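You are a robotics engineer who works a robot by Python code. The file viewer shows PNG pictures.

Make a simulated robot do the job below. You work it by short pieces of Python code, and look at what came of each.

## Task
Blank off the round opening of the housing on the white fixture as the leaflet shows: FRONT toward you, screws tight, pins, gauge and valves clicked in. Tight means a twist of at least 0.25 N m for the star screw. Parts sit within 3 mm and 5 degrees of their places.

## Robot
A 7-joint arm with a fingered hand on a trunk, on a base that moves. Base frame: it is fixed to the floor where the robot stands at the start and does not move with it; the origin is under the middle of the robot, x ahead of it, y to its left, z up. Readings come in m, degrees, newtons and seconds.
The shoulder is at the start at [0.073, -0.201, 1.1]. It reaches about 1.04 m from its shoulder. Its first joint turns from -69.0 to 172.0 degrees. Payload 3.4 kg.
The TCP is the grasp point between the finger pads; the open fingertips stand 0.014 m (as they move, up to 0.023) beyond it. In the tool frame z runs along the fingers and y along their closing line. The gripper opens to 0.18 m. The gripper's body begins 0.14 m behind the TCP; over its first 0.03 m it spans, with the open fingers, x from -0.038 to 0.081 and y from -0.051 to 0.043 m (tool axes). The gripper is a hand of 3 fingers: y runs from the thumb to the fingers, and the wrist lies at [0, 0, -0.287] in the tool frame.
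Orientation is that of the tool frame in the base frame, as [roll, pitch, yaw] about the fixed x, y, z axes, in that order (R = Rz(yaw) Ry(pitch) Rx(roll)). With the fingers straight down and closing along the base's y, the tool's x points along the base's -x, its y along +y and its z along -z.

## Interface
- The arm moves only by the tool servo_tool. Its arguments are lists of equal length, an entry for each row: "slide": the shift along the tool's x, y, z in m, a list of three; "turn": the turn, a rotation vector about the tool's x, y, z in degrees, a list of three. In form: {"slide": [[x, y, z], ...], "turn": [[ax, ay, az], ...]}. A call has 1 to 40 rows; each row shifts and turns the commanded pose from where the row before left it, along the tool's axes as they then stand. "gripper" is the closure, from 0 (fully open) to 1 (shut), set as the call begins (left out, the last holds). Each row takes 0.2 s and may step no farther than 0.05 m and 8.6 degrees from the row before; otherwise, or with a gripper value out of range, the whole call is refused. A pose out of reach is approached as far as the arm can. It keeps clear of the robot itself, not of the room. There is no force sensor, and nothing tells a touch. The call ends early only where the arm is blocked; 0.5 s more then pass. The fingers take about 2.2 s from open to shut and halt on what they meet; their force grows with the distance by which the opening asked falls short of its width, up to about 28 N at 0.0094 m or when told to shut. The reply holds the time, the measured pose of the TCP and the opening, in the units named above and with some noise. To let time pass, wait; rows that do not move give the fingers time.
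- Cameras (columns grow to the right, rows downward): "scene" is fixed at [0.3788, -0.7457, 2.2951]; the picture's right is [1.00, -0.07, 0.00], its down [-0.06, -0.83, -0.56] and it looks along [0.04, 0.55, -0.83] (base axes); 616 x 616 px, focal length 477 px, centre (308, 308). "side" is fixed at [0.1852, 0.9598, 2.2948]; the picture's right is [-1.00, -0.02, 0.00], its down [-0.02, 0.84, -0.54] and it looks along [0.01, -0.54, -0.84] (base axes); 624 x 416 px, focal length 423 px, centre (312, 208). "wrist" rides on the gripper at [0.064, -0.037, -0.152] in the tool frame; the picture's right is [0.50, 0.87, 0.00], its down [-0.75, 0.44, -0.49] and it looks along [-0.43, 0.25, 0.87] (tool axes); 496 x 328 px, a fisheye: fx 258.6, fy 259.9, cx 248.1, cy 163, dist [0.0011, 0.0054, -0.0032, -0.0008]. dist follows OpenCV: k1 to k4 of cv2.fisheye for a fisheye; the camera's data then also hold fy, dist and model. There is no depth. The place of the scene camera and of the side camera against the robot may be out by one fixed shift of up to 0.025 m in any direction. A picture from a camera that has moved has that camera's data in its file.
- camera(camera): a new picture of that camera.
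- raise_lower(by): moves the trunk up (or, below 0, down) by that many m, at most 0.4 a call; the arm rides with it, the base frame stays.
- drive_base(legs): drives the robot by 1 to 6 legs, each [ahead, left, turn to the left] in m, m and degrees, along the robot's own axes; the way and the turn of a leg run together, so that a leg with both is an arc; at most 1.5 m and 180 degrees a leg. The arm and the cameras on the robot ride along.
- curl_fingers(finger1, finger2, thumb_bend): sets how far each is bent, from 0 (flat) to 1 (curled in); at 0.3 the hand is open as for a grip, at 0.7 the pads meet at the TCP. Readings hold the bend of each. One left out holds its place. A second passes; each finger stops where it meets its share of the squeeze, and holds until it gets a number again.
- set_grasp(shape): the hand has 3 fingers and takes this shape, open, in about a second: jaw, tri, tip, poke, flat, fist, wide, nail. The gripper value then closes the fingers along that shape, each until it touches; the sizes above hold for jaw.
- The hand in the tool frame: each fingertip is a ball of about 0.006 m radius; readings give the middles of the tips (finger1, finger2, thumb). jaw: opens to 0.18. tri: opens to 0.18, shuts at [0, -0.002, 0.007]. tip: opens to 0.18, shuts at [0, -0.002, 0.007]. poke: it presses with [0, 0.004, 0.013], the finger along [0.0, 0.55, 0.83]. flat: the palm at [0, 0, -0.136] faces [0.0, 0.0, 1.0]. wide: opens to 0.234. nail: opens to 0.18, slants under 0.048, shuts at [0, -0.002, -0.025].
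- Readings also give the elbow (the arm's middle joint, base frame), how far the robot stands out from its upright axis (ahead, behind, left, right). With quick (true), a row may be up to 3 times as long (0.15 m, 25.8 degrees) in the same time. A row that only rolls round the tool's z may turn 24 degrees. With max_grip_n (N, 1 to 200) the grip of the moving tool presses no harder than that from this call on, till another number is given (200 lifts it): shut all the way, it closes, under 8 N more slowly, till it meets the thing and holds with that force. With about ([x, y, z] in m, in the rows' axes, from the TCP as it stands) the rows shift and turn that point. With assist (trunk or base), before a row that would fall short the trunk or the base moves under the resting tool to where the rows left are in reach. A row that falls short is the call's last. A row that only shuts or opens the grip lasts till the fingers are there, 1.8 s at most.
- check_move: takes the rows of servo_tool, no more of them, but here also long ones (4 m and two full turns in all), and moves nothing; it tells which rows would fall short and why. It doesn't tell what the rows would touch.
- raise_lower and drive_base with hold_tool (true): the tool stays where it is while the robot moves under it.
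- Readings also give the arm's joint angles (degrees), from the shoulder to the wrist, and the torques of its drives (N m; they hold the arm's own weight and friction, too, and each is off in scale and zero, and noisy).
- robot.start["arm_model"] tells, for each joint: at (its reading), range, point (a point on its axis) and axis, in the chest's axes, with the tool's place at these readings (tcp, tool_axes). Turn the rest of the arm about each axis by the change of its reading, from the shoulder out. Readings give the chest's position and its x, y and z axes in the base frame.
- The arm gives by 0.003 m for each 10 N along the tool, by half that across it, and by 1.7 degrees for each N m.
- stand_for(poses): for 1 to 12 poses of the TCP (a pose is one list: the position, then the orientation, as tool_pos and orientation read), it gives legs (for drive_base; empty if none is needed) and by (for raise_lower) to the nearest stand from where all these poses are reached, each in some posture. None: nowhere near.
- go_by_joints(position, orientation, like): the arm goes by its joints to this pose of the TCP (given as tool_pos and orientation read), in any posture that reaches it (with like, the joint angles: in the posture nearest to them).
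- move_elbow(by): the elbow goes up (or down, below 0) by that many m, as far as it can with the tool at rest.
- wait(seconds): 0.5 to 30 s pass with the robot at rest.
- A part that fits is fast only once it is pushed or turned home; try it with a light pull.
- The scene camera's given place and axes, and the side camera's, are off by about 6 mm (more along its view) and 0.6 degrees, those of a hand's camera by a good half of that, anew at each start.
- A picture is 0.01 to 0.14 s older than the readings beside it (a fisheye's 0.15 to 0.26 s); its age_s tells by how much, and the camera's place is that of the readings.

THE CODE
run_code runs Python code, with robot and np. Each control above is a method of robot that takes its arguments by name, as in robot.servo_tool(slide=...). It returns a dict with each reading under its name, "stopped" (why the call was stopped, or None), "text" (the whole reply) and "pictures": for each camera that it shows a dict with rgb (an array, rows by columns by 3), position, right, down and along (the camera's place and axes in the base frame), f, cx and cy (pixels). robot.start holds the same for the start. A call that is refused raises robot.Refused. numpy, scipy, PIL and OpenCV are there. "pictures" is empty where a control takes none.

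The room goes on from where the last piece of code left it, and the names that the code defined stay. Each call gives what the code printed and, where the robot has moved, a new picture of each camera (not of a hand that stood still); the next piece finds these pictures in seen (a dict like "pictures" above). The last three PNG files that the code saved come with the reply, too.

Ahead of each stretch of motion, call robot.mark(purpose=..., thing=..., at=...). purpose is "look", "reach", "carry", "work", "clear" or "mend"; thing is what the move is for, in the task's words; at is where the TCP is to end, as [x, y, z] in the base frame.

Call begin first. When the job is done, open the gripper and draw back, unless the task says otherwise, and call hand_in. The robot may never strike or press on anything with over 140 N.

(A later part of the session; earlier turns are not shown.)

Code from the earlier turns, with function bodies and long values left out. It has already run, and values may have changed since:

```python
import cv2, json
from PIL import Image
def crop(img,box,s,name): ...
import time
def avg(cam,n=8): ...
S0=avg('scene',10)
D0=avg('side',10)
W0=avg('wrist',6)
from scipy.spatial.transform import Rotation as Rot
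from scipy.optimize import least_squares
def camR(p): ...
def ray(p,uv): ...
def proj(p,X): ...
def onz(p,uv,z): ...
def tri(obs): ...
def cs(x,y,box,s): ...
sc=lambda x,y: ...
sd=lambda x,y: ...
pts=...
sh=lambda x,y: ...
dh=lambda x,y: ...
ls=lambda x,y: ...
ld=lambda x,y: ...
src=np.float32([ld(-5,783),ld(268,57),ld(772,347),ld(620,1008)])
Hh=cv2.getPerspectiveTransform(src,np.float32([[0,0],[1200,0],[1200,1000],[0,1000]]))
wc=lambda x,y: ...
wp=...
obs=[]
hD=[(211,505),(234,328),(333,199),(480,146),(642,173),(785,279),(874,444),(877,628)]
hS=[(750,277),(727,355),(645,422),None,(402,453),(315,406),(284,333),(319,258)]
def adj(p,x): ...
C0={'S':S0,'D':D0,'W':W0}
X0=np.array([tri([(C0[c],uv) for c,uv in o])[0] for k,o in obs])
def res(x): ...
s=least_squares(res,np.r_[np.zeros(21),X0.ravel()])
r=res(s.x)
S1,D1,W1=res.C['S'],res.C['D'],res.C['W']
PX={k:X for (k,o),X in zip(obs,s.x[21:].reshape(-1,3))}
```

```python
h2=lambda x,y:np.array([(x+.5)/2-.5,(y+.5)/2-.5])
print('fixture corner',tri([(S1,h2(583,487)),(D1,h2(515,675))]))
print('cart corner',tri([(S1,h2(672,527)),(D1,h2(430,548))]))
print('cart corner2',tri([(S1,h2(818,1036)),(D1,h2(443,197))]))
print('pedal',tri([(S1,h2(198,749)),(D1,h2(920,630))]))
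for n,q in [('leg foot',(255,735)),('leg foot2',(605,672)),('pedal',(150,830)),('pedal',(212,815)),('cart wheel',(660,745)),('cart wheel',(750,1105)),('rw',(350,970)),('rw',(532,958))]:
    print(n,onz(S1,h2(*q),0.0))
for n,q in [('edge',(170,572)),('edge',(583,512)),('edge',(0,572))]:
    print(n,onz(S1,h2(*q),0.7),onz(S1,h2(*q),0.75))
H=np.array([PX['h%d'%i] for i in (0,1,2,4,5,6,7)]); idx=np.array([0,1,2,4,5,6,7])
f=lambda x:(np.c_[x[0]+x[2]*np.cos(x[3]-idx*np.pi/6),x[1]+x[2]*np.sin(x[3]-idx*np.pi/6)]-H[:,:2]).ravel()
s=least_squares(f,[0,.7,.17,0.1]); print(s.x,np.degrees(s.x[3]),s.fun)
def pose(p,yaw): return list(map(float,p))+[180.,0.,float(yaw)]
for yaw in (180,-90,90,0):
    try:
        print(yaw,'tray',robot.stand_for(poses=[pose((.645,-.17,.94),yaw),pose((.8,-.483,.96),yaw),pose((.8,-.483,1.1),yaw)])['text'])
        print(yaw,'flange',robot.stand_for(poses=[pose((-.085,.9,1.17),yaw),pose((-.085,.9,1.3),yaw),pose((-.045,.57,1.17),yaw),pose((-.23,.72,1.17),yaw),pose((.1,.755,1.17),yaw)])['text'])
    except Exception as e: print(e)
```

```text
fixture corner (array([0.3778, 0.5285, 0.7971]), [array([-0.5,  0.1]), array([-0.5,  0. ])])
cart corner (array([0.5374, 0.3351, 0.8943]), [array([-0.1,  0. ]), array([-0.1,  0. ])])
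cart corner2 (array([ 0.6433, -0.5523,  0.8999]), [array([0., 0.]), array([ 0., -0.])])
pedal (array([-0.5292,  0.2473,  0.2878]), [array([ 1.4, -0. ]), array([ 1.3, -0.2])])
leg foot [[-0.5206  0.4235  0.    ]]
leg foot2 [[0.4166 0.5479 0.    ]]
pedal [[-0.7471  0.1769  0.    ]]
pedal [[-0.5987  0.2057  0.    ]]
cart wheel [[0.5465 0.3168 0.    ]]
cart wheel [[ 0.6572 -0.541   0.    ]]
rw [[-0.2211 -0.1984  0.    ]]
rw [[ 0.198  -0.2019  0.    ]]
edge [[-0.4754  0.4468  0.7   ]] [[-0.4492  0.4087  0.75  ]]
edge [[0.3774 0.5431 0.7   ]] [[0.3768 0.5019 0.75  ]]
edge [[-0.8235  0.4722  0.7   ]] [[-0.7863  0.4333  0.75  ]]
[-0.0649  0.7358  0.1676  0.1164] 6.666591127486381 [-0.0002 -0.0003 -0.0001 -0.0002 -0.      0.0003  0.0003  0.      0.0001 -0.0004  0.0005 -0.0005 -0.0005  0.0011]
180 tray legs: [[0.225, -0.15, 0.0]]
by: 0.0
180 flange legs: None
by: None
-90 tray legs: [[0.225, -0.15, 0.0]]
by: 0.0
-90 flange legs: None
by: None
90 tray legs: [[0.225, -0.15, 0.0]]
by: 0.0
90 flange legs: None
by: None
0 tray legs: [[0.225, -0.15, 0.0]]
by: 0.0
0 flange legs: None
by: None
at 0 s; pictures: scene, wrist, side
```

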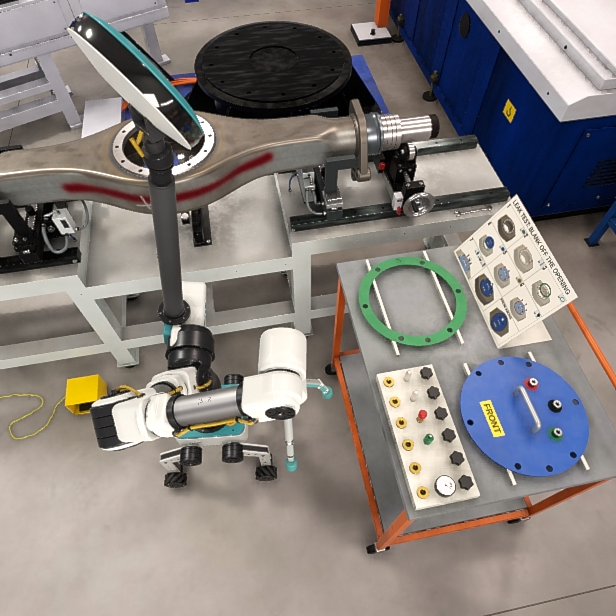

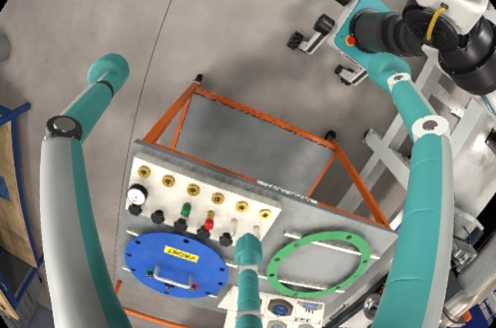

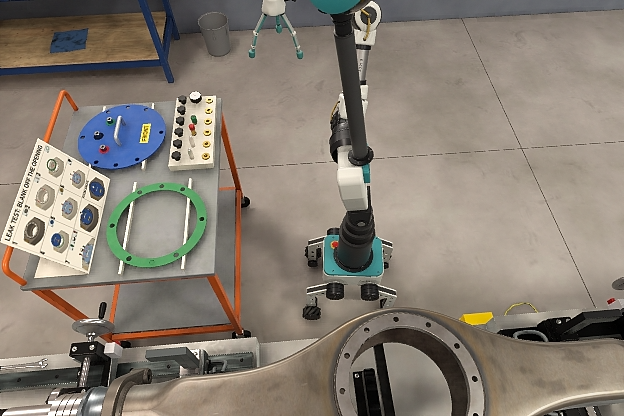

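```python
AM=robot.start['arm_model']
Q0=np.array(AM['at']); QR=np.array(AM['range']); JP=np.array(AM['point']); JA=np.array(AM['axis']); JA/=np.linalg.norm(JA,axis=1,keepdims=True)
T0=np.eye(4); T0[:3,:3]=Rot.from_matrix(np.array(AM['tool_axes']).T).as_matrix(); T0[:3,3]=AM['tcp']
def rodr(a,t):
    K=np.array([[0,-a[2],a[1]],[a[2],0,-a[0]],[-a[1],a[0],0]]); return np.eye(3)+np.sin(t)*K+(1-np.cos(t))*K@K
def fk(q,full=False):
    T=np.eye(4); P=[];A=[]
    for i in range(7):
        P.append(T[:3,:3]@JP[i]+T[:3,3]);A.append(T[:3,:3]@JA[i])
        R=rodr(JA[i],np.radians(q[i]-Q0[i])); M=np.eye(4); M[:3,:3]=R; M[:3,3]=JP[i]-R@JP[i]; T=T@M
    return (T@T0,np.array(P),np.array(A)) if full else T@T0
def chestT(r):
    T=np.eye(4); T[:3,:3]=np.array(r['chest axes']).T; T[:3,3]=r['chest position']; return T
def toolT(r):
    T=np.eye(4); T[:3,:3]=Rot.from_euler('xyz',r['orientation'],degrees=True).as_matrix(); T[:3,3]=r['tool_pos']; return T
print(chestT(robot.start)@fk(Q0)); print(toolT(robot.start))
T,P,A=fk([0,0,0,0,0,0,0],True); print(T,P,A,sep='\n')
print(np.linalg.norm(JP[3]-JP[1]),np.linalg.norm(JP[5]-JP[3]))
for nm,p in [('near',(-.045,.57,1.17)),('mid',(-.065,.73,1.2)),('far',(-.085,.9,1.17)),('farhi',(-.085,.9,1.27)),('cover',(1.033,-.29,.97)),('gasket',(.6,.12,.92))]:
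    print(nm,robot.stand_for(poses=[pose(p,180)])['text'].replace('\n',' '))
print(robot.check_move(slide=[[-.3,0.2,0.3]],turn=[[0,0,0]])['text'])
```

```text
[[-1.      0.0005  0.0012  0.3425]
 [ 0.0005  1.     -0.0035 -0.3888]
 [-0.0012 -0.0036 -1.      1.3093]
 [ 0.      0.      0.      1.    ]]
[[-1.      0.     -0.0035  0.3465]
 [ 0.      1.      0.0035 -0.3955]
 [ 0.0035  0.0035 -1.      1.3047]
 [ 0.      0.      0.      1.    ]]
[[ 0.0011  1.      0.002   0.0195]
 [ 1.     -0.001  -0.0048 -0.2668]
 [-0.0048  0.002  -1.     -1.0256]
 [ 0.      0.      0.      1.    ]]
[[ 0.0175 -0.1206  0.0009]
 [ 0.0174 -0.1955  0.0012]
 [ 0.0177 -0.1961 -0.1142]
 [ 0.0503 -0.1974 -0.3835]
 [ 0.0184 -0.1979 -0.4973]
 [ 0.0189 -0.2654 -0.7385]
 [ 0.019  -0.2657 -0.7934]]
[[-0.0009 -1.      0.0049]
 [-1.      0.0009 -0.0021]
 [ 0.0021 -0.0049 -1.    ]
 [-0.0011 -1.      0.0048]
 [ 0.0021 -0.0048 -1.    ]
 [-0.0011 -1.      0.0048]
 [ 0.002  -0.0048 -1.    ]]
0.38615896985568005 0.3593569534599268
near legs: [[-0.15, 0.15, 0.0], [0.0, 0.0, 30.0]] by: 0.2
mid legs: [[-0.15, 0.15, 0.0], [0.0, 0.0, 90.0]] by: 0.2
far legs: None by: None
farhi legs: None by: None
cover legs: [[0.3, -0.075, 0.0], [0.0, 0.0, 30.0]] by: 0.0
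gasket legs: [[0.0, 0.075, 0.0]] by: 0.0
every row is in reach
fingertips at the last pose, as now bent (base frame): [[0.561, -0.146, 1.0], [0.727, -0.146, 1.0], [0.644, -0.29, 1.0]]
at 0 s; pictures: scene, wrist, side
```

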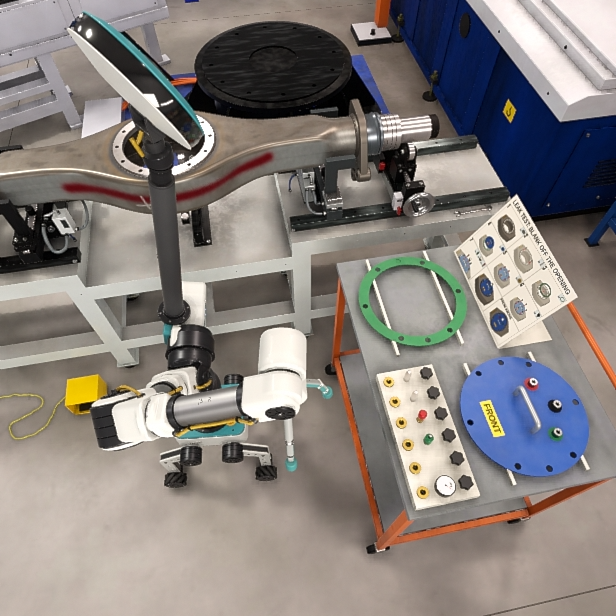

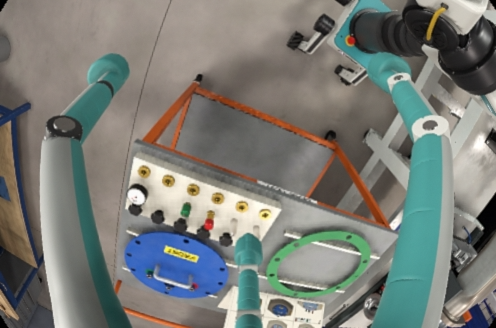

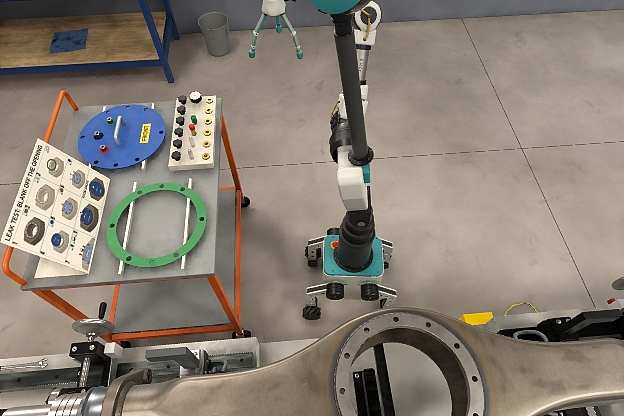

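```python
def draw(img,p,X,box,s,name,col=(255,0,0),extra=None):
    x0,y0,x1,y1=box
    im=np.array(Image.fromarray(img[y0:y1,x0:x1]).resize(((x1-x0)*s,(y1-y0)*s),Image.BICUBIC))
    if X is not None:
        for uv in proj(p,X):
            c=(uv-[x0,y0]+.5)*s-.5
            if np.all(np.abs(c)<5000): cv2.circle(im,(int(round(c[0])),int(round(c[1]))),2,col,-1)
    if name: Image.fromarray(im).save(name)
    return im
Ts=toolT(robot.start)
tips=np.array(robot.start['fingertips'])@Ts[:3,:3].T+Ts[:3,3]
draw(W0['rgb'],W0,tips,(0,0,496,328),3,'a.png')
draw(D0['rgb'],D1,tips,(235,0,320,70),12,'b.png')
draw(S0['rgb'],S1,tips,(260,360,350,480),8,'c.png')
Tc=np.eye(4);Tc[:3,:3]=camR(W0);Tc[:3,3]=W0['position']
print(np.linalg.inv(Ts)@Tc)
for i in range(3):
    r=robot.camera(camera='wrist'); p=r['pictures']['wrist']; print(p['position'],p['along'],p['right'],r['text'])
```

```text
[[ 0.5    -0.7525 -0.4286  0.0669]
 [ 0.866   0.4358  0.2451 -0.0372]
 [ 0.0025 -0.4937  0.8696 -0.1522]
 [ 0.      0.      0.      1.    ]]
[ 0.2801 -0.4332  1.457 ] [ 0.4256  0.2481 -0.8702] [-0.5     0.866   0.0023] taken
[ 0.2801 -0.4332  1.457 ] [ 0.4256  0.2481 -0.8702] [-0.5     0.866   0.0023] taken
[ 0.2801 -0.4332  1.457 ] [ 0.4256  0.2481 -0.8702] [-0.5     0.866   0.0023] taken
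at 0 s; pictures: a.png, b.png, c.png
```

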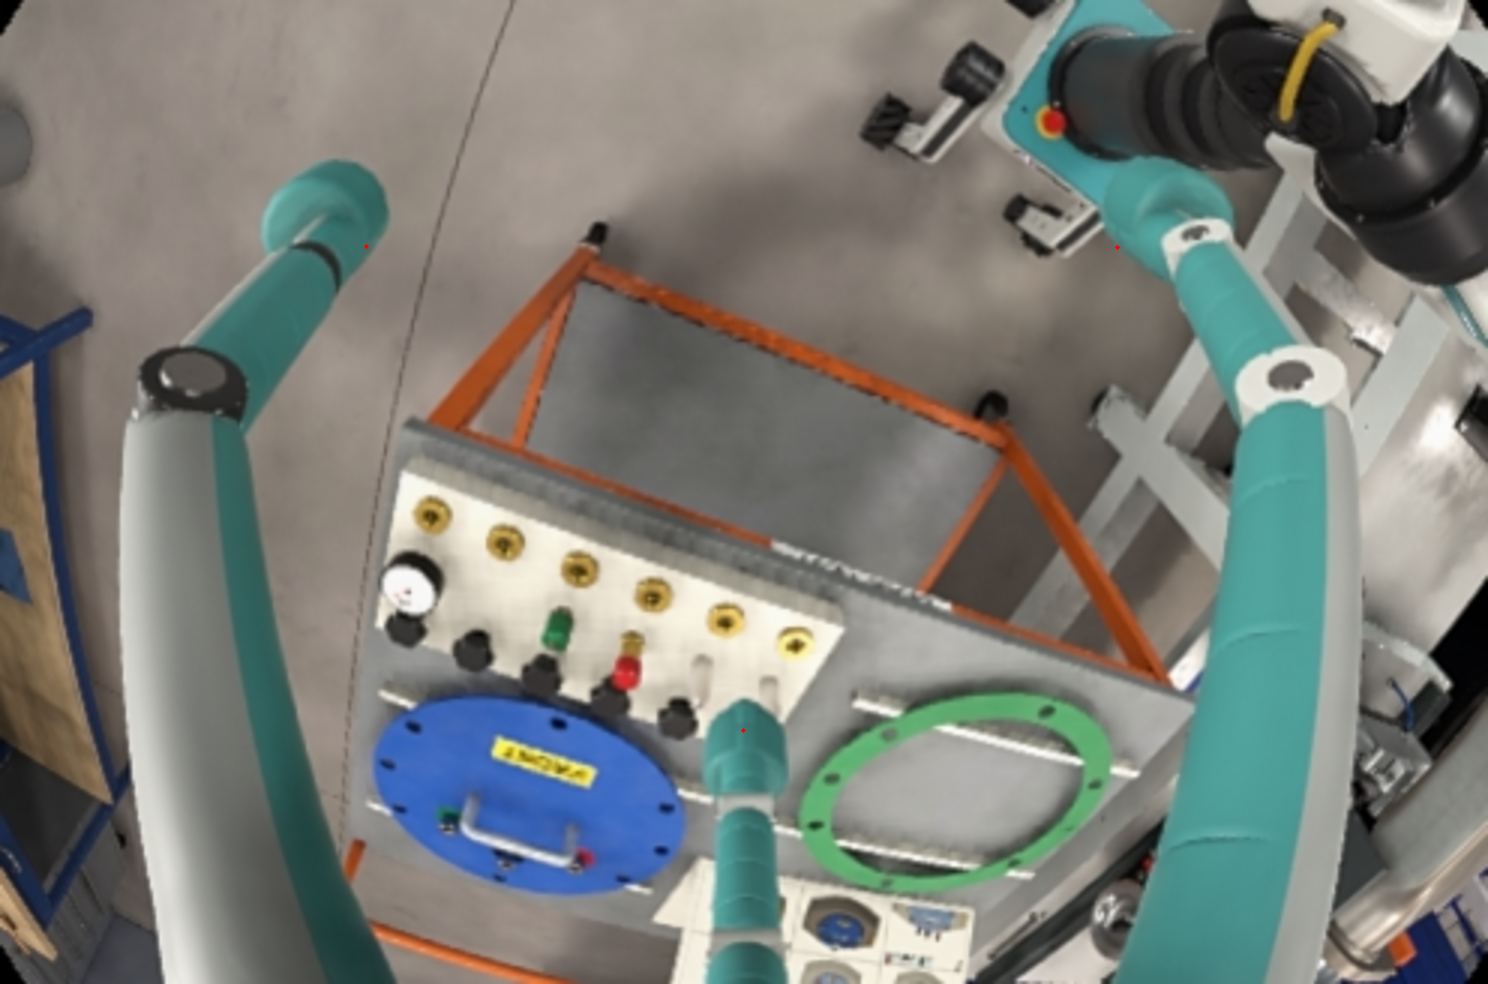

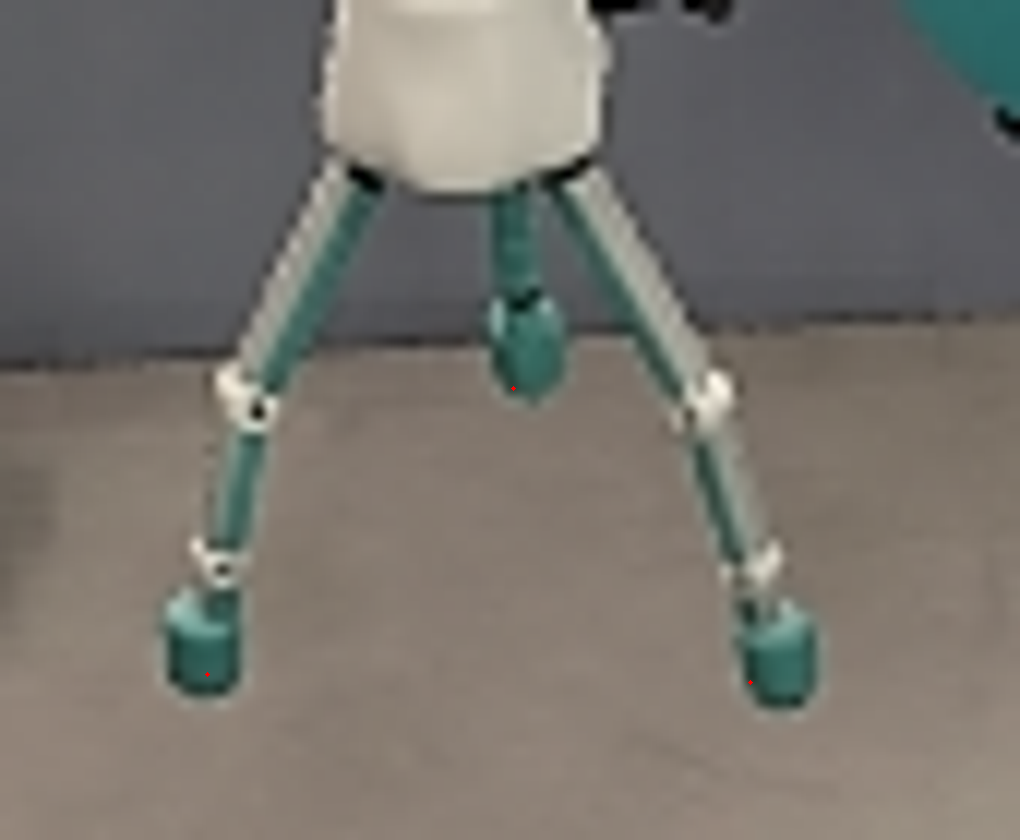

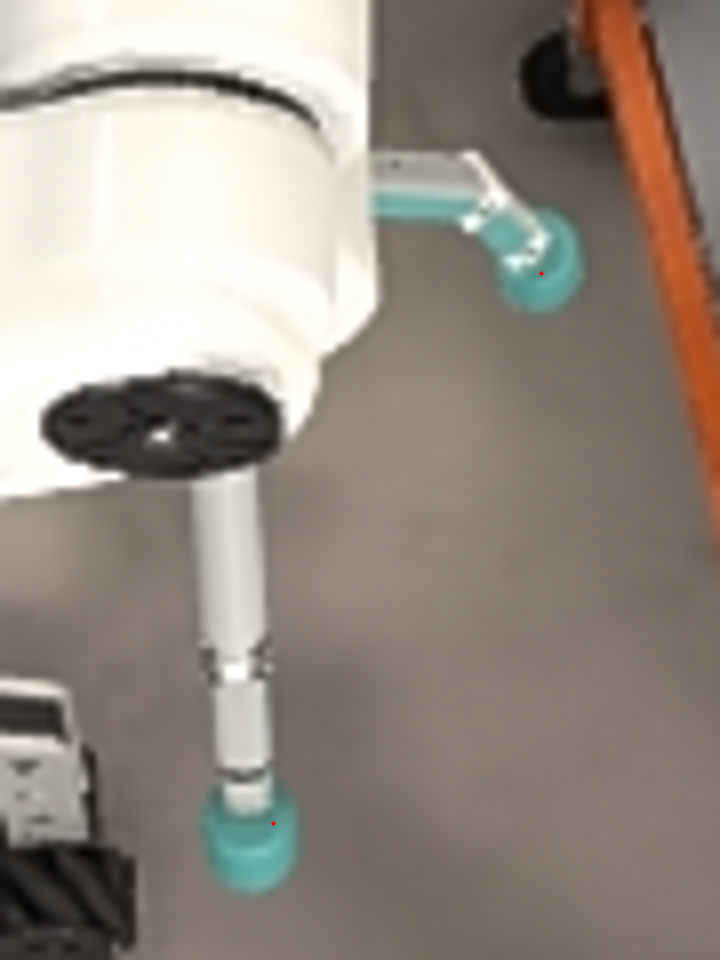

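```python
for i in range(6):
    r=robot.wait(seconds=0.5); p=robot.camera(camera='wrist')['pictures']['wrist']
    print(r['time_s'],r['tool_pos'],r['orientation'],r['robot x, y, heading'],r['joint angles'],r['chest position'],p['position'],p['along'],p['right'],r['joint torques'])
print(r['text'])
```

```text
0.5 [0.347, -0.3959, 1.3045] [179.8, -0.2, 180.0] [-0.0012, 0.0031, 0.2] [23.5, 146.5, 3.2, 77.8, -35.5, 115.2, 85.5] [0.0553, -0.0053, 1.1036] [ 0.2806 -0.4337  1.4568] [ 0.4249  0.249  -0.8703] [-0.5     0.8659  0.0037] [4.74, 16.34, 5.58, -4.99, 0.57, -0.01, 0.04]
1.0 [0.3469, -0.3959, 1.3044] [179.8, -0.2, 180.0] [-0.0012, 0.0031, 0.2] [23.5, 146.5, 3.2, 77.8, -35.5, 115.2, 85.5] [0.0553, -0.0053, 1.1037] [ 0.2806 -0.4337  1.4568] [ 0.4247  0.249  -0.8704] [-0.4999  0.866   0.0038] [5.22, 17.09, 5.53, -4.7, 0.62, -0.09, 0.03]
1.5 [0.3469, -0.3959, 1.3044] [179.8, -0.2, 180.0] [-0.0012, 0.0031, 0.2] [23.5, 146.5, 3.2, 77.8, -35.5, 115.2, 85.5] [0.0553, -0.0053, 1.1037] [ 0.2806 -0.4337  1.4568] [ 0.4247  0.249  -0.8704] [-0.5     0.866   0.0038] [5.2, 17.25, 5.85, -4.73, 0.55, -0.05, 0.05]
2.0 [0.3469, -0.3959, 1.3044] [179.8, -0.2, 180.0] [-0.0012, 0.0031, 0.2] [23.5, 146.5, 3.2, 77.8, -35.5, 115.2, 85.5] [0.0553, -0.0053, 1.1037] [ 0.2806 -0.4337  1.4568] [ 0.4247  0.249  -0.8704] [-0.5     0.866   0.0037] [5.04, 17.44, 5.23, -4.93, 0.55, -0.01, 0.01]
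2.5 [0.3469, -0.3959, 1.3044] [179.8, -0.2, 180.0] [-0.0012, 0.0031, 0.2] [23.5, 146.5, 3.2, 77.8, -35.5, 115.2, 85.5] [0.0553, -0.0053, 1.1037] [ 0.2806 -0.4337  1.4568] [ 0.4247  0.2489 -0.8704] [-0.5     0.866   0.0037] [4.49, 17.14, 5.83, -5.1, 0.59, -0.03, 0.02]
3.1 [0.3469, -0.3959, 1.3044] [179.8, -0.2, 180.0] [-0.0012, 0.0031, 0.2] [23.5, 146.5, 3.2, 77.8, -35.5, 115.2, 85.5] [0.0553, -0.0053, 1.1037] [ 0.2806 -0.4337  1.4568] [ 0.4247  0.2489 -0.8704] [-0.5     0.866   0.0037] [4.91, 16.59, 5.87, -4.67, 0.55, -0.07, 0.03]
time_s: 3.1
tool_pos: [0.3469, -0.3959, 1.3044]
orientation: [179.8, -0.2, 180.0]
grip_width: 0.1801
shape: jaw
bend: [0.3, 0.3, 0.3]
fingertips: [[0.0827, 0.0479, 0.0068], [-0.0823, 0.0479, 0.0068], [0.0, -0.0963, 0.0071]]
joint angles: [23.5, 146.5, 3.2, 77.8, -35.5, 115.2, 85.5]
joint torques: [4.91, 16.59, 5.87, -4.67, 0.55, -0.07, 0.03]
elbow: [0.0315, -0.4127, 1.4192]
trunk travel left (down, up): [-0.209, 0.333]
robot x, y, heading: [-0.0012, 0.0031, 0.2]
stands out: [0.438, 0.272, 0.262, 0.512]
chest position: [0.0553, -0.0053, 1.1037]
chest axes: [[0.9838, 0.0009, -0.1793], [0.0, 1.0, 0.0049], [0.1793, -0.0049, 0.9838]]
at 3 s; pictures: scene, wrist, side
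```

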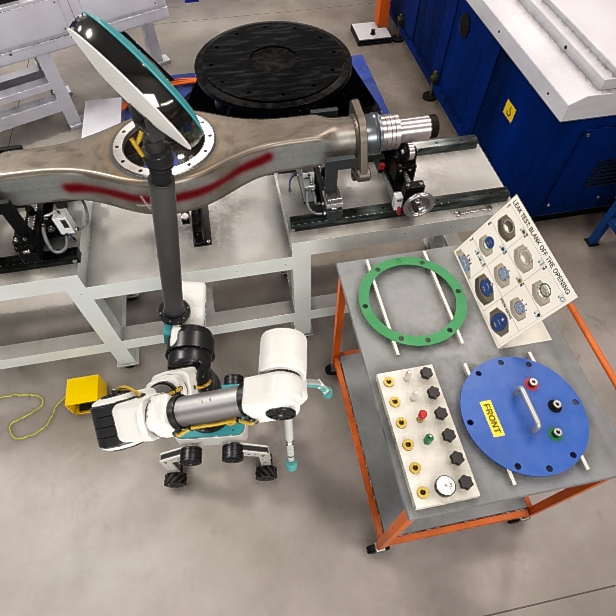

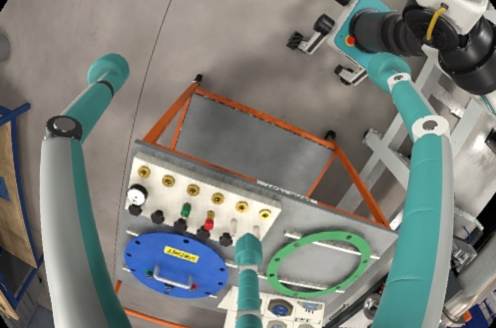

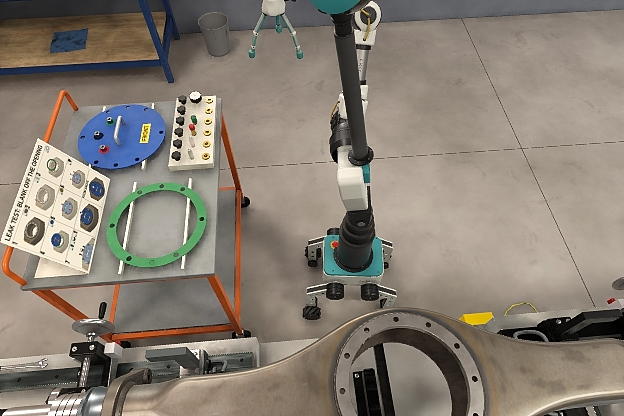

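```python
import re, pickle
ANG=6.67; CF=np.array([-0.0649,0.7358])
R2=lambda a:np.array([[np.cos(np.radians(a)),-np.sin(np.radians(a))],[np.sin(np.radians(a)),np.cos(np.radians(a))]])
def F2B(u,v,z=None):
    p=CF+R2(ANG)@np.array([u,v]); return p if z is None else np.r_[p,z]
def B2F(p): 
    p=np.array(p,float); q=R2(-ANG)@(p[:2]-CF); return np.r_[q,p[2:]]
def mkT(p,yaw,tilt=None):
    T=np.eye(4); T[:3,:3]=Rot.from_euler('xyz',[180,0,yaw],degrees=True).as_matrix(); T[:3,3]=p
    if tilt is not None: T[:3,:3]=Rot.from_rotvec(tilt,degrees=True).as_matrix()@T[:3,:3]
    return T
class St: pass
st=St(); st.r=r; st.log=[]; st.views=[]
def cmdpose(n=1):
    out=[]
    tp=np.array(st.r['fingertips']).mean(0)
    for i in range(n):
        d=np.array([1,1,1])*0.001*i/n
        t=robot.check_move(slide=[d.tolist()],turn=[[0,0,0]])['text']
        m=np.array(json.loads(re.search(r'(\[\[.*\]\])',t).group(1)))
        out.append(m.mean(0)-toolT(st.r)[:3,:3]@(tp+d))
    return np.mean(out,0)
def show(r=None):
    r=r or st.r
    print('t',r['time_s'],'pos',r['tool_pos'],'ori',r['orientation'],'w',r['grip_width'],'q',r['joint angles'],'base',r['robot x, y, heading'],'stop',r['stopped'])
def leg_to(cur,goal):
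    # constant-twist leg from cur to goal (x,y,heading in base frame)
    d=R2(-cur[2])@(np.array(goal[:2])-np.array(cur[:2])); a=(goal[2]-cur[2]+180)%360-180; t=np.radians(a)
    if abs(t)>1e-4:
        V=np.array([[np.sin(t),-(1-np.cos(t))],[1-np.cos(t),np.sin(t)]])/t; d=np.linalg.solve(V,d)
    return [float(d[0]),float(d[1]),float(a)]
def drive(*goalsF,hold=False):
    cur=st.r['robot x, y, heading']; legs=[]
    for u,v,h in goalsF:
        g=np.r_[F2B(u,v),h+ANG]; legs.append(leg_to(cur,g)); cur=g
    r=robot.drive_base(legs=legs,hold_tool=True) if hold else robot.drive_base(legs=legs)
    st.r=r; st.T=toolT(r); b=r['robot x, y, heading']; print('base F',B2F(b[:2]),round(b[2]-ANG,2),r['stopped'])
    return r
print(cmdpose(5))
robot.mark(purpose='reach',thing='first pin',at=[0.701,-0.164,0.965])
st.r=robot.raise_lower(by=0.29,hold_tool=True); print(st.r['text'])
drive((0.10,-0.83,0)); print(st.r['text']); print(cmdpose(5))
```

```text
[ 0.3443 -0.3939  1.3066]
time_s: 7.8
tool_pos: [0.3461, -0.3955, 1.3037]
orientation: [179.8, -0.2, 180.0]
grip_width: 0.1801
shape: jaw
bend: [0.3, 0.3, 0.3]
fingertips: [[0.0827, 0.0479, 0.0068], [-0.0823, 0.0479, 0.0068], [0.0, -0.0963, 0.0071]]
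joint angles: [10.7, 131.2, -9.6, 112.3, -50.9, 79.0, 100.9]
joint torques: [7.71, 20.12, 7.55, -4.16, 0.55, -0.15, 0.07]
elbow: [0.0058, -0.4935, 1.6434]
trunk travel left (down, up): [-0.499, 0.043]
robot x, y, heading: [-0.0012, 0.0031, 0.2]
stands out: [0.438, 0.273, 0.262, 0.582]
chest position: [0.003, -0.0073, 1.3915]
chest axes: [[1.0, 0.0, -0.0024], [0.0, 1.0, 0.0054], [0.0024, -0.0054, 1.0]]
base F [ 0.0985 -0.835 ] 0.03 None
time_s: 10.2
tool_pos: [0.5191, -0.4315, 1.305]
orientation: [179.9, -0.1, -173.3]
grip_width: 0.1801
shape: jaw
bend: [0.3, 0.3, 0.3]
fingertips: [[0.0827, 0.0479, 0.0068], [-0.0823, 0.0479, 0.0068], [0.0, -0.0963, 0.0071]]
joint angles: [10.7, 131.2, -9.5, 112.3, -50.9, 79.1, 100.9]
joint torques: [7.65, 21.85, 8.31, -3.95, 0.64, -0.03, 0.04]
elbow: [0.1944, -0.5692, 1.6395]
trunk travel left (down, up): [-0.498, 0.045]
robot x, y, heading: [0.1299, -0.0821, 6.7]
stands out: [0.438, 0.282, 0.267, 0.582]
chest position: [0.1335, -0.0883, 1.3926]
chest axes: [[0.993, 0.1178, -0.0024], [-0.1178, 0.993, 0.0056], [0.003, -0.0053, 1.0]]
[ 0.5185 -0.4306  1.3062]
at 10 s; pictures: scene, wrist, side
```

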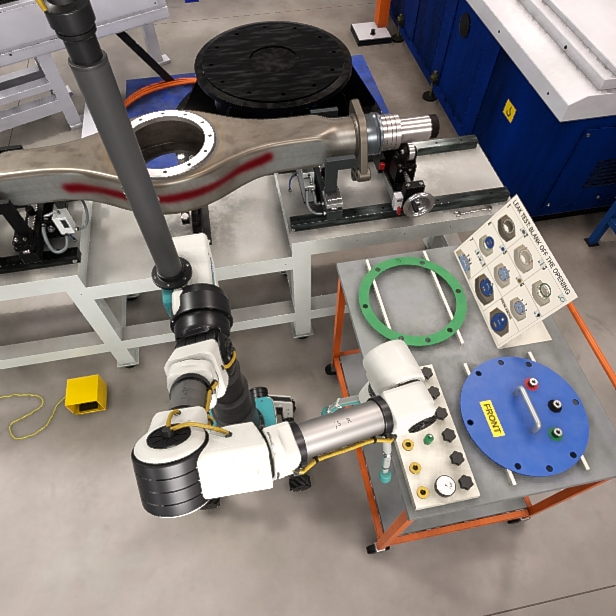

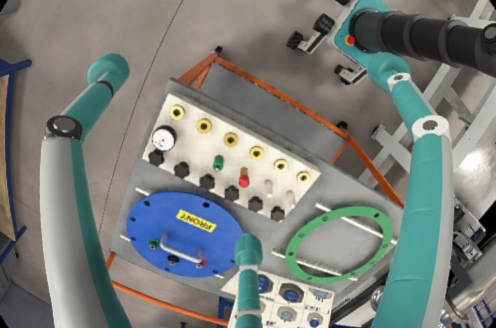

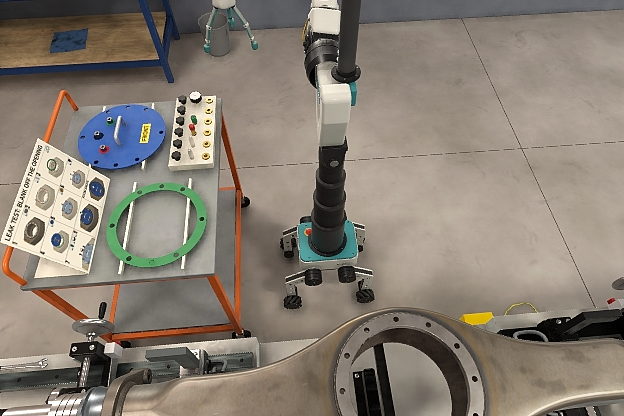

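```python
def snap(n=4,name=None,keep=True):
    p=avg('wrist',n); p['T']=toolT(st.r); p['rd']={k:v for k,v in st.r.items() if k not in('pictures','text')}; p['name']=name
    if keep: st.views.append(p)
    st.p=p; return p
def tipsat(sl):
    t=robot.check_move(slide=[list(map(float,sl))],turn=[[0,0,0]])['text']
    m=re.search(r'(\[\[.*\]\])',t); return np.array(json.loads(m.group(1))).mean(0)
def rows_for(Ts,T0):
    sl=[];tu=[];T=T0
    for Tn in Ts:
        D=np.linalg.inv(T)@Tn; sl.append(D[:3,3].tolist()); tu.append(Rot.from_matrix(D[:3,:3]).as_rotvec(degrees=True).tolist()); T=Tn
    return sl,tu
def path(way,step=0.04,astep=8.0,T0=None,rnd=0.03,ease=True):
    T0=st.T if T0 is None else T0
    W=[T0]+list(way); P=[];Q=[];S=[0.]
    # dense samples
    dense=[W[0]]
    for A,B in zip(W[:-1],W[1:]):
        rv=Rot.from_matrix(B[:3,:3]@A[:3,:3].T).as_rotvec(); L=max(np.linalg.norm(B[:3,3]-A[:3,3])/step,np.degrees(np.linalg.norm(rv))/astep)
        n=max(1,int(np.ceil(L*10)))
        for i in range(1,n+1):
            T=np.eye(4); T[:3,3]=A[:3,3]+(B[:3,3]-A[:3,3])*i/n; T[:3,:3]=Rot.from_rotvec(rv*i/n).as_matrix()@A[:3,:3]; dense.append(T); S.append(S[-1]+L/n)
    S=np.array(S); L=S[-1]
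    if L<1e-6: return [W[-1]]
    n=int(np.ceil(L-1e-6))
    if ease and L>2.5:
        n=int(np.ceil(L+1.2)); v=np.ones(n); v[0]=v[-1]=0.4; s=np.cumsum(v)/v.sum()*L
    else: s=np.arange(1,n+1)/n*L
    out=[]
    for x in s:
        i=min(max(np.searchsorted(S,x),1),len(S)-1); a=(x-S[i-1])/max(S[i]-S[i-1],1e-12); A,B=dense[i-1],dense[i]
        T=np.eye(4); T[:3,3]=A[:3,3]+(B[:3,3]-A[:3,3])*a; T[:3,:3]=Rot.from_rotvec(Rot.from_matrix(B[:3,:3]@A[:3,:3].T).as_rotvec()*a).as_matrix()@A[:3,:3]; out.append(T)
    out[-1]=W[-1]
    return out
def run(Ts,quiet=False,**kw):
    for i in range(0,len(Ts),40):
        part=Ts[i:i+40]; sl,tu=rows_for(part,st.T)
        r=robot.servo_tool(slide=sl,turn=tu,**kw); st.r=r; st.log.append({k:v for k,v in r.items() if k!='pictures'})
        st.T=part[-1].copy()
        if r['stopped']:
            print('STOPPED',r['text']); st.T=toolT(r); st.T[:3,3]=cmdpose(3); break
    if not quiet: show(); print('  meas-cmd mm',dev())
    return r
def dev():
    M=toolT(st.r); return np.round(np.r_[(M[:3,3]-st.T[:3,3])*1000,Rot.from_matrix(M[:3,:3]@st.T[:3,:3].T).as_rotvec(degrees=True)],2)
def move(*way,step=0.04,astep=8.0,quiet=False,ease=True,**kw): return run(path(way,step,astep,ease=ease),quiet=quiet,**kw)
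def chk(*way):
    sl,tu=rows_for(way,st.T); t=robot.check_move(slide=sl,turn=tu)['text']; print(t); return t
snap(name='tray0')
t0=time.time(); a=tipsat([0,0,0]); bx=tipsat([1.5,0,0]); by=tipsat([0,1.5,0]); print(a,(bx-a)/1.5,(by-a)/1.5,time.time()-t0); print(toolT(st.r))
```

```text
[ 0.5183 -0.4307  1.299 ] [-0.9929 -0.1173  0.0007] [-0.1173  0.9931  0.0018] 2.090752363204956
[[-0.9932 -0.1167 -0.0019  0.5191]
 [-0.1167  0.9932  0.0015 -0.4315]
 [ 0.0017  0.0017 -1.      1.305 ]
 [ 0.      0.      0.      1.    ]]
at 10 s; pictures: scene, wrist, side
```

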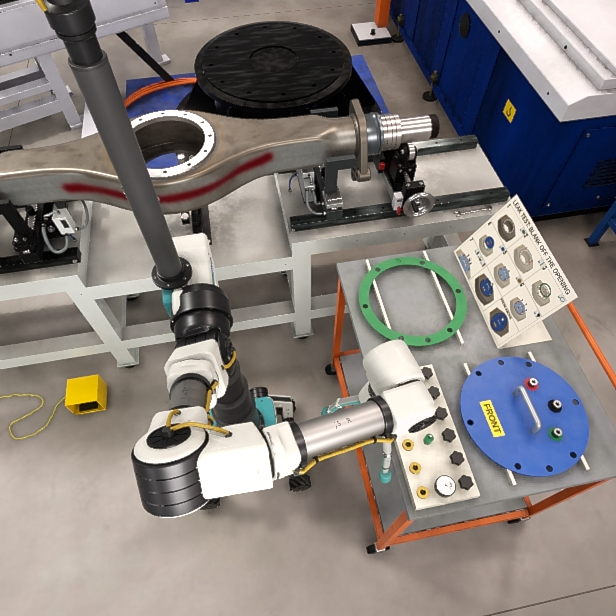

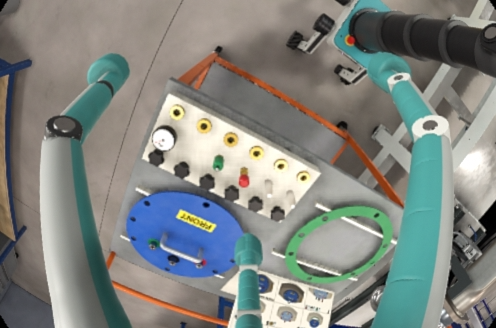

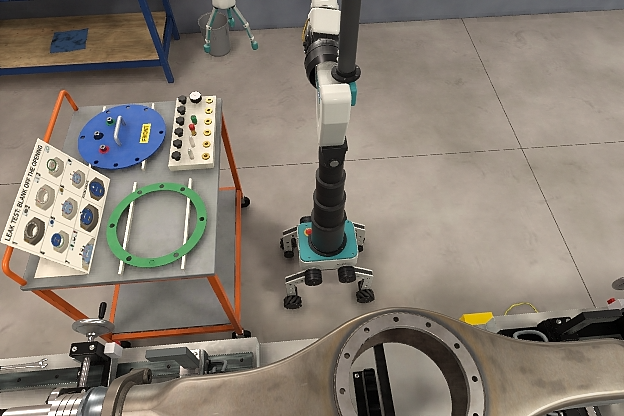

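```python
def sync():
    a=tipsat([0,0,0]); x=tipsat([1.5,0,0])-a; y=tipsat([0,1.5,0])-a
    R=Rot.align_vectors([x/np.linalg.norm(x),y/np.linalg.norm(y)],[[1,0,0],[0,1,0]])[0].as_matrix()
    T=np.eye(4);T[:3,:3]=R;T[:3,3]=cmdpose(4); st.T=T; return dev()
print(sync())
robot.mark(purpose='reach',thing='first pin',at=[0.701,-0.164,0.965])
move(mkT([0.655,-0.255,1.13],186.7),gripper=0.35)
p=snap(name='tray1'); draw(p['rgb'],p,np.array(list(PX.values())),(0,0,496,328),3,'a.png'); print(st.r['fingertips'])
```

```text
[ 0.64 -0.92 -1.11 -0.01  0.06 -0.04]
t 13.3 pos [0.6556, -0.2569, 1.1287] ori [179.9, -0.1, -173.3] w 0.1164 q [-45.5, 139.8, 28.3, 100.9, -58.9, 59.4, 123.8] base [0.13, -0.0819, 6.7] stop None
  meas-cmd mm [ 0.6  -1.9  -1.3   0.09  0.11 -0.  ]
[[0.0563, 0.0323, 0.0071], [-0.0555, 0.0315, 0.0073], [-0.0005, -0.0651, 0.0072]]
at 13 s; pictures: scene, wrist, side, a.png
```

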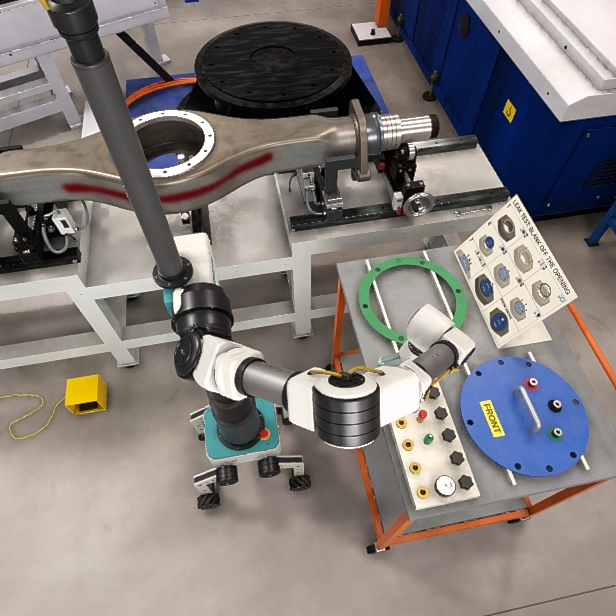

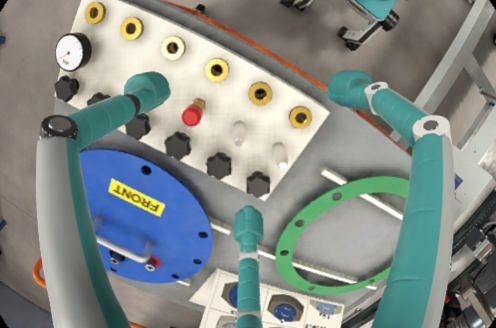

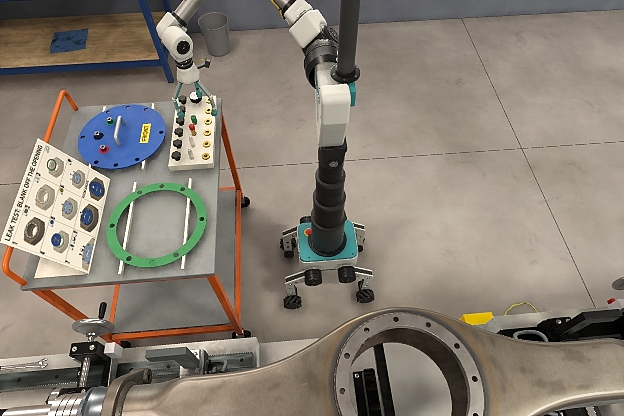

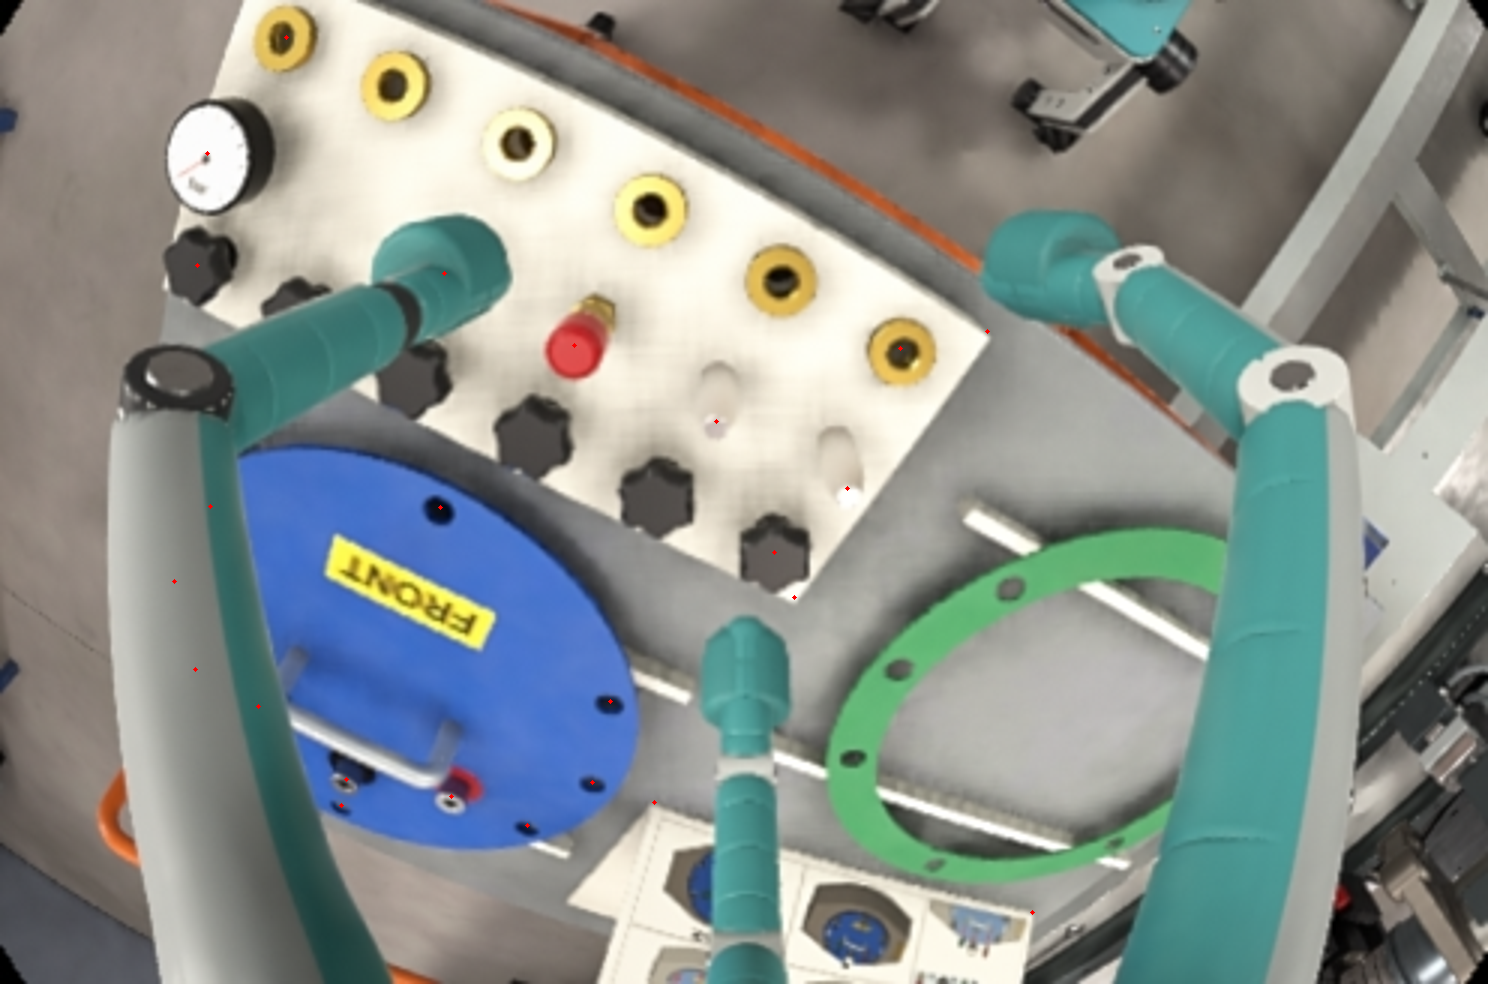

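```python
move(mkT([0.701,-0.164,1.04],306.7),gripper=0.72,astep=8.4)
p=snap(name='tray2'); draw(p['rgb'],p,np.array(list(PX.values())),(0,0,496,328),3,'a.png'); print(st.r['fingertips'])
for v in [W0]+st.views:
    Tc=np.eye(4);Tc[:3,:3]=camR(v);Tc[:3,3]=v['position']
    print((np.linalg.inv(v.get('T',Ts))@Tc)[:3].ravel())
```

```text
t 16.8 pos [0.6954, -0.1733, 1.0506] ori [-179.7, 0.2, -64.8] w 0.049 q [-66.7, 146.4, 45.3, 89.4, -67.7, 60.4, 23.8] base [0.13, -0.0819, 6.7] stop None
  meas-cmd mm [ -5.6   -9.3   10.6    0.33  -0.15 -11.5 ]
[[0.0269, 0.0163, 0.0084], [-0.0274, 0.0156, 0.0088], [0.0002, -0.0322, 0.008]]
[ 0.5    -0.7525 -0.4286  0.0669  0.866   0.4358  0.2451 -0.0372  0.0025 -0.4937  0.8696 -0.1522]
[ 0.5006 -0.7527 -0.4276  0.0636  0.8656  0.4356  0.2467 -0.0378  0.0006 -0.4938  0.8696 -0.1513]
[ 0.5003 -0.7529 -0.4278  0.0655  0.8659  0.4352  0.2465 -0.0348  0.0006 -0.4938  0.8696 -0.1505]
[ 0.5003 -0.7526 -0.428   0.065   0.8658  0.4348  0.2476 -0.0358 -0.0003 -0.4944  0.8692 -0.149 ]
at 17 s; pictures: scene, wrist, side, a.png
```

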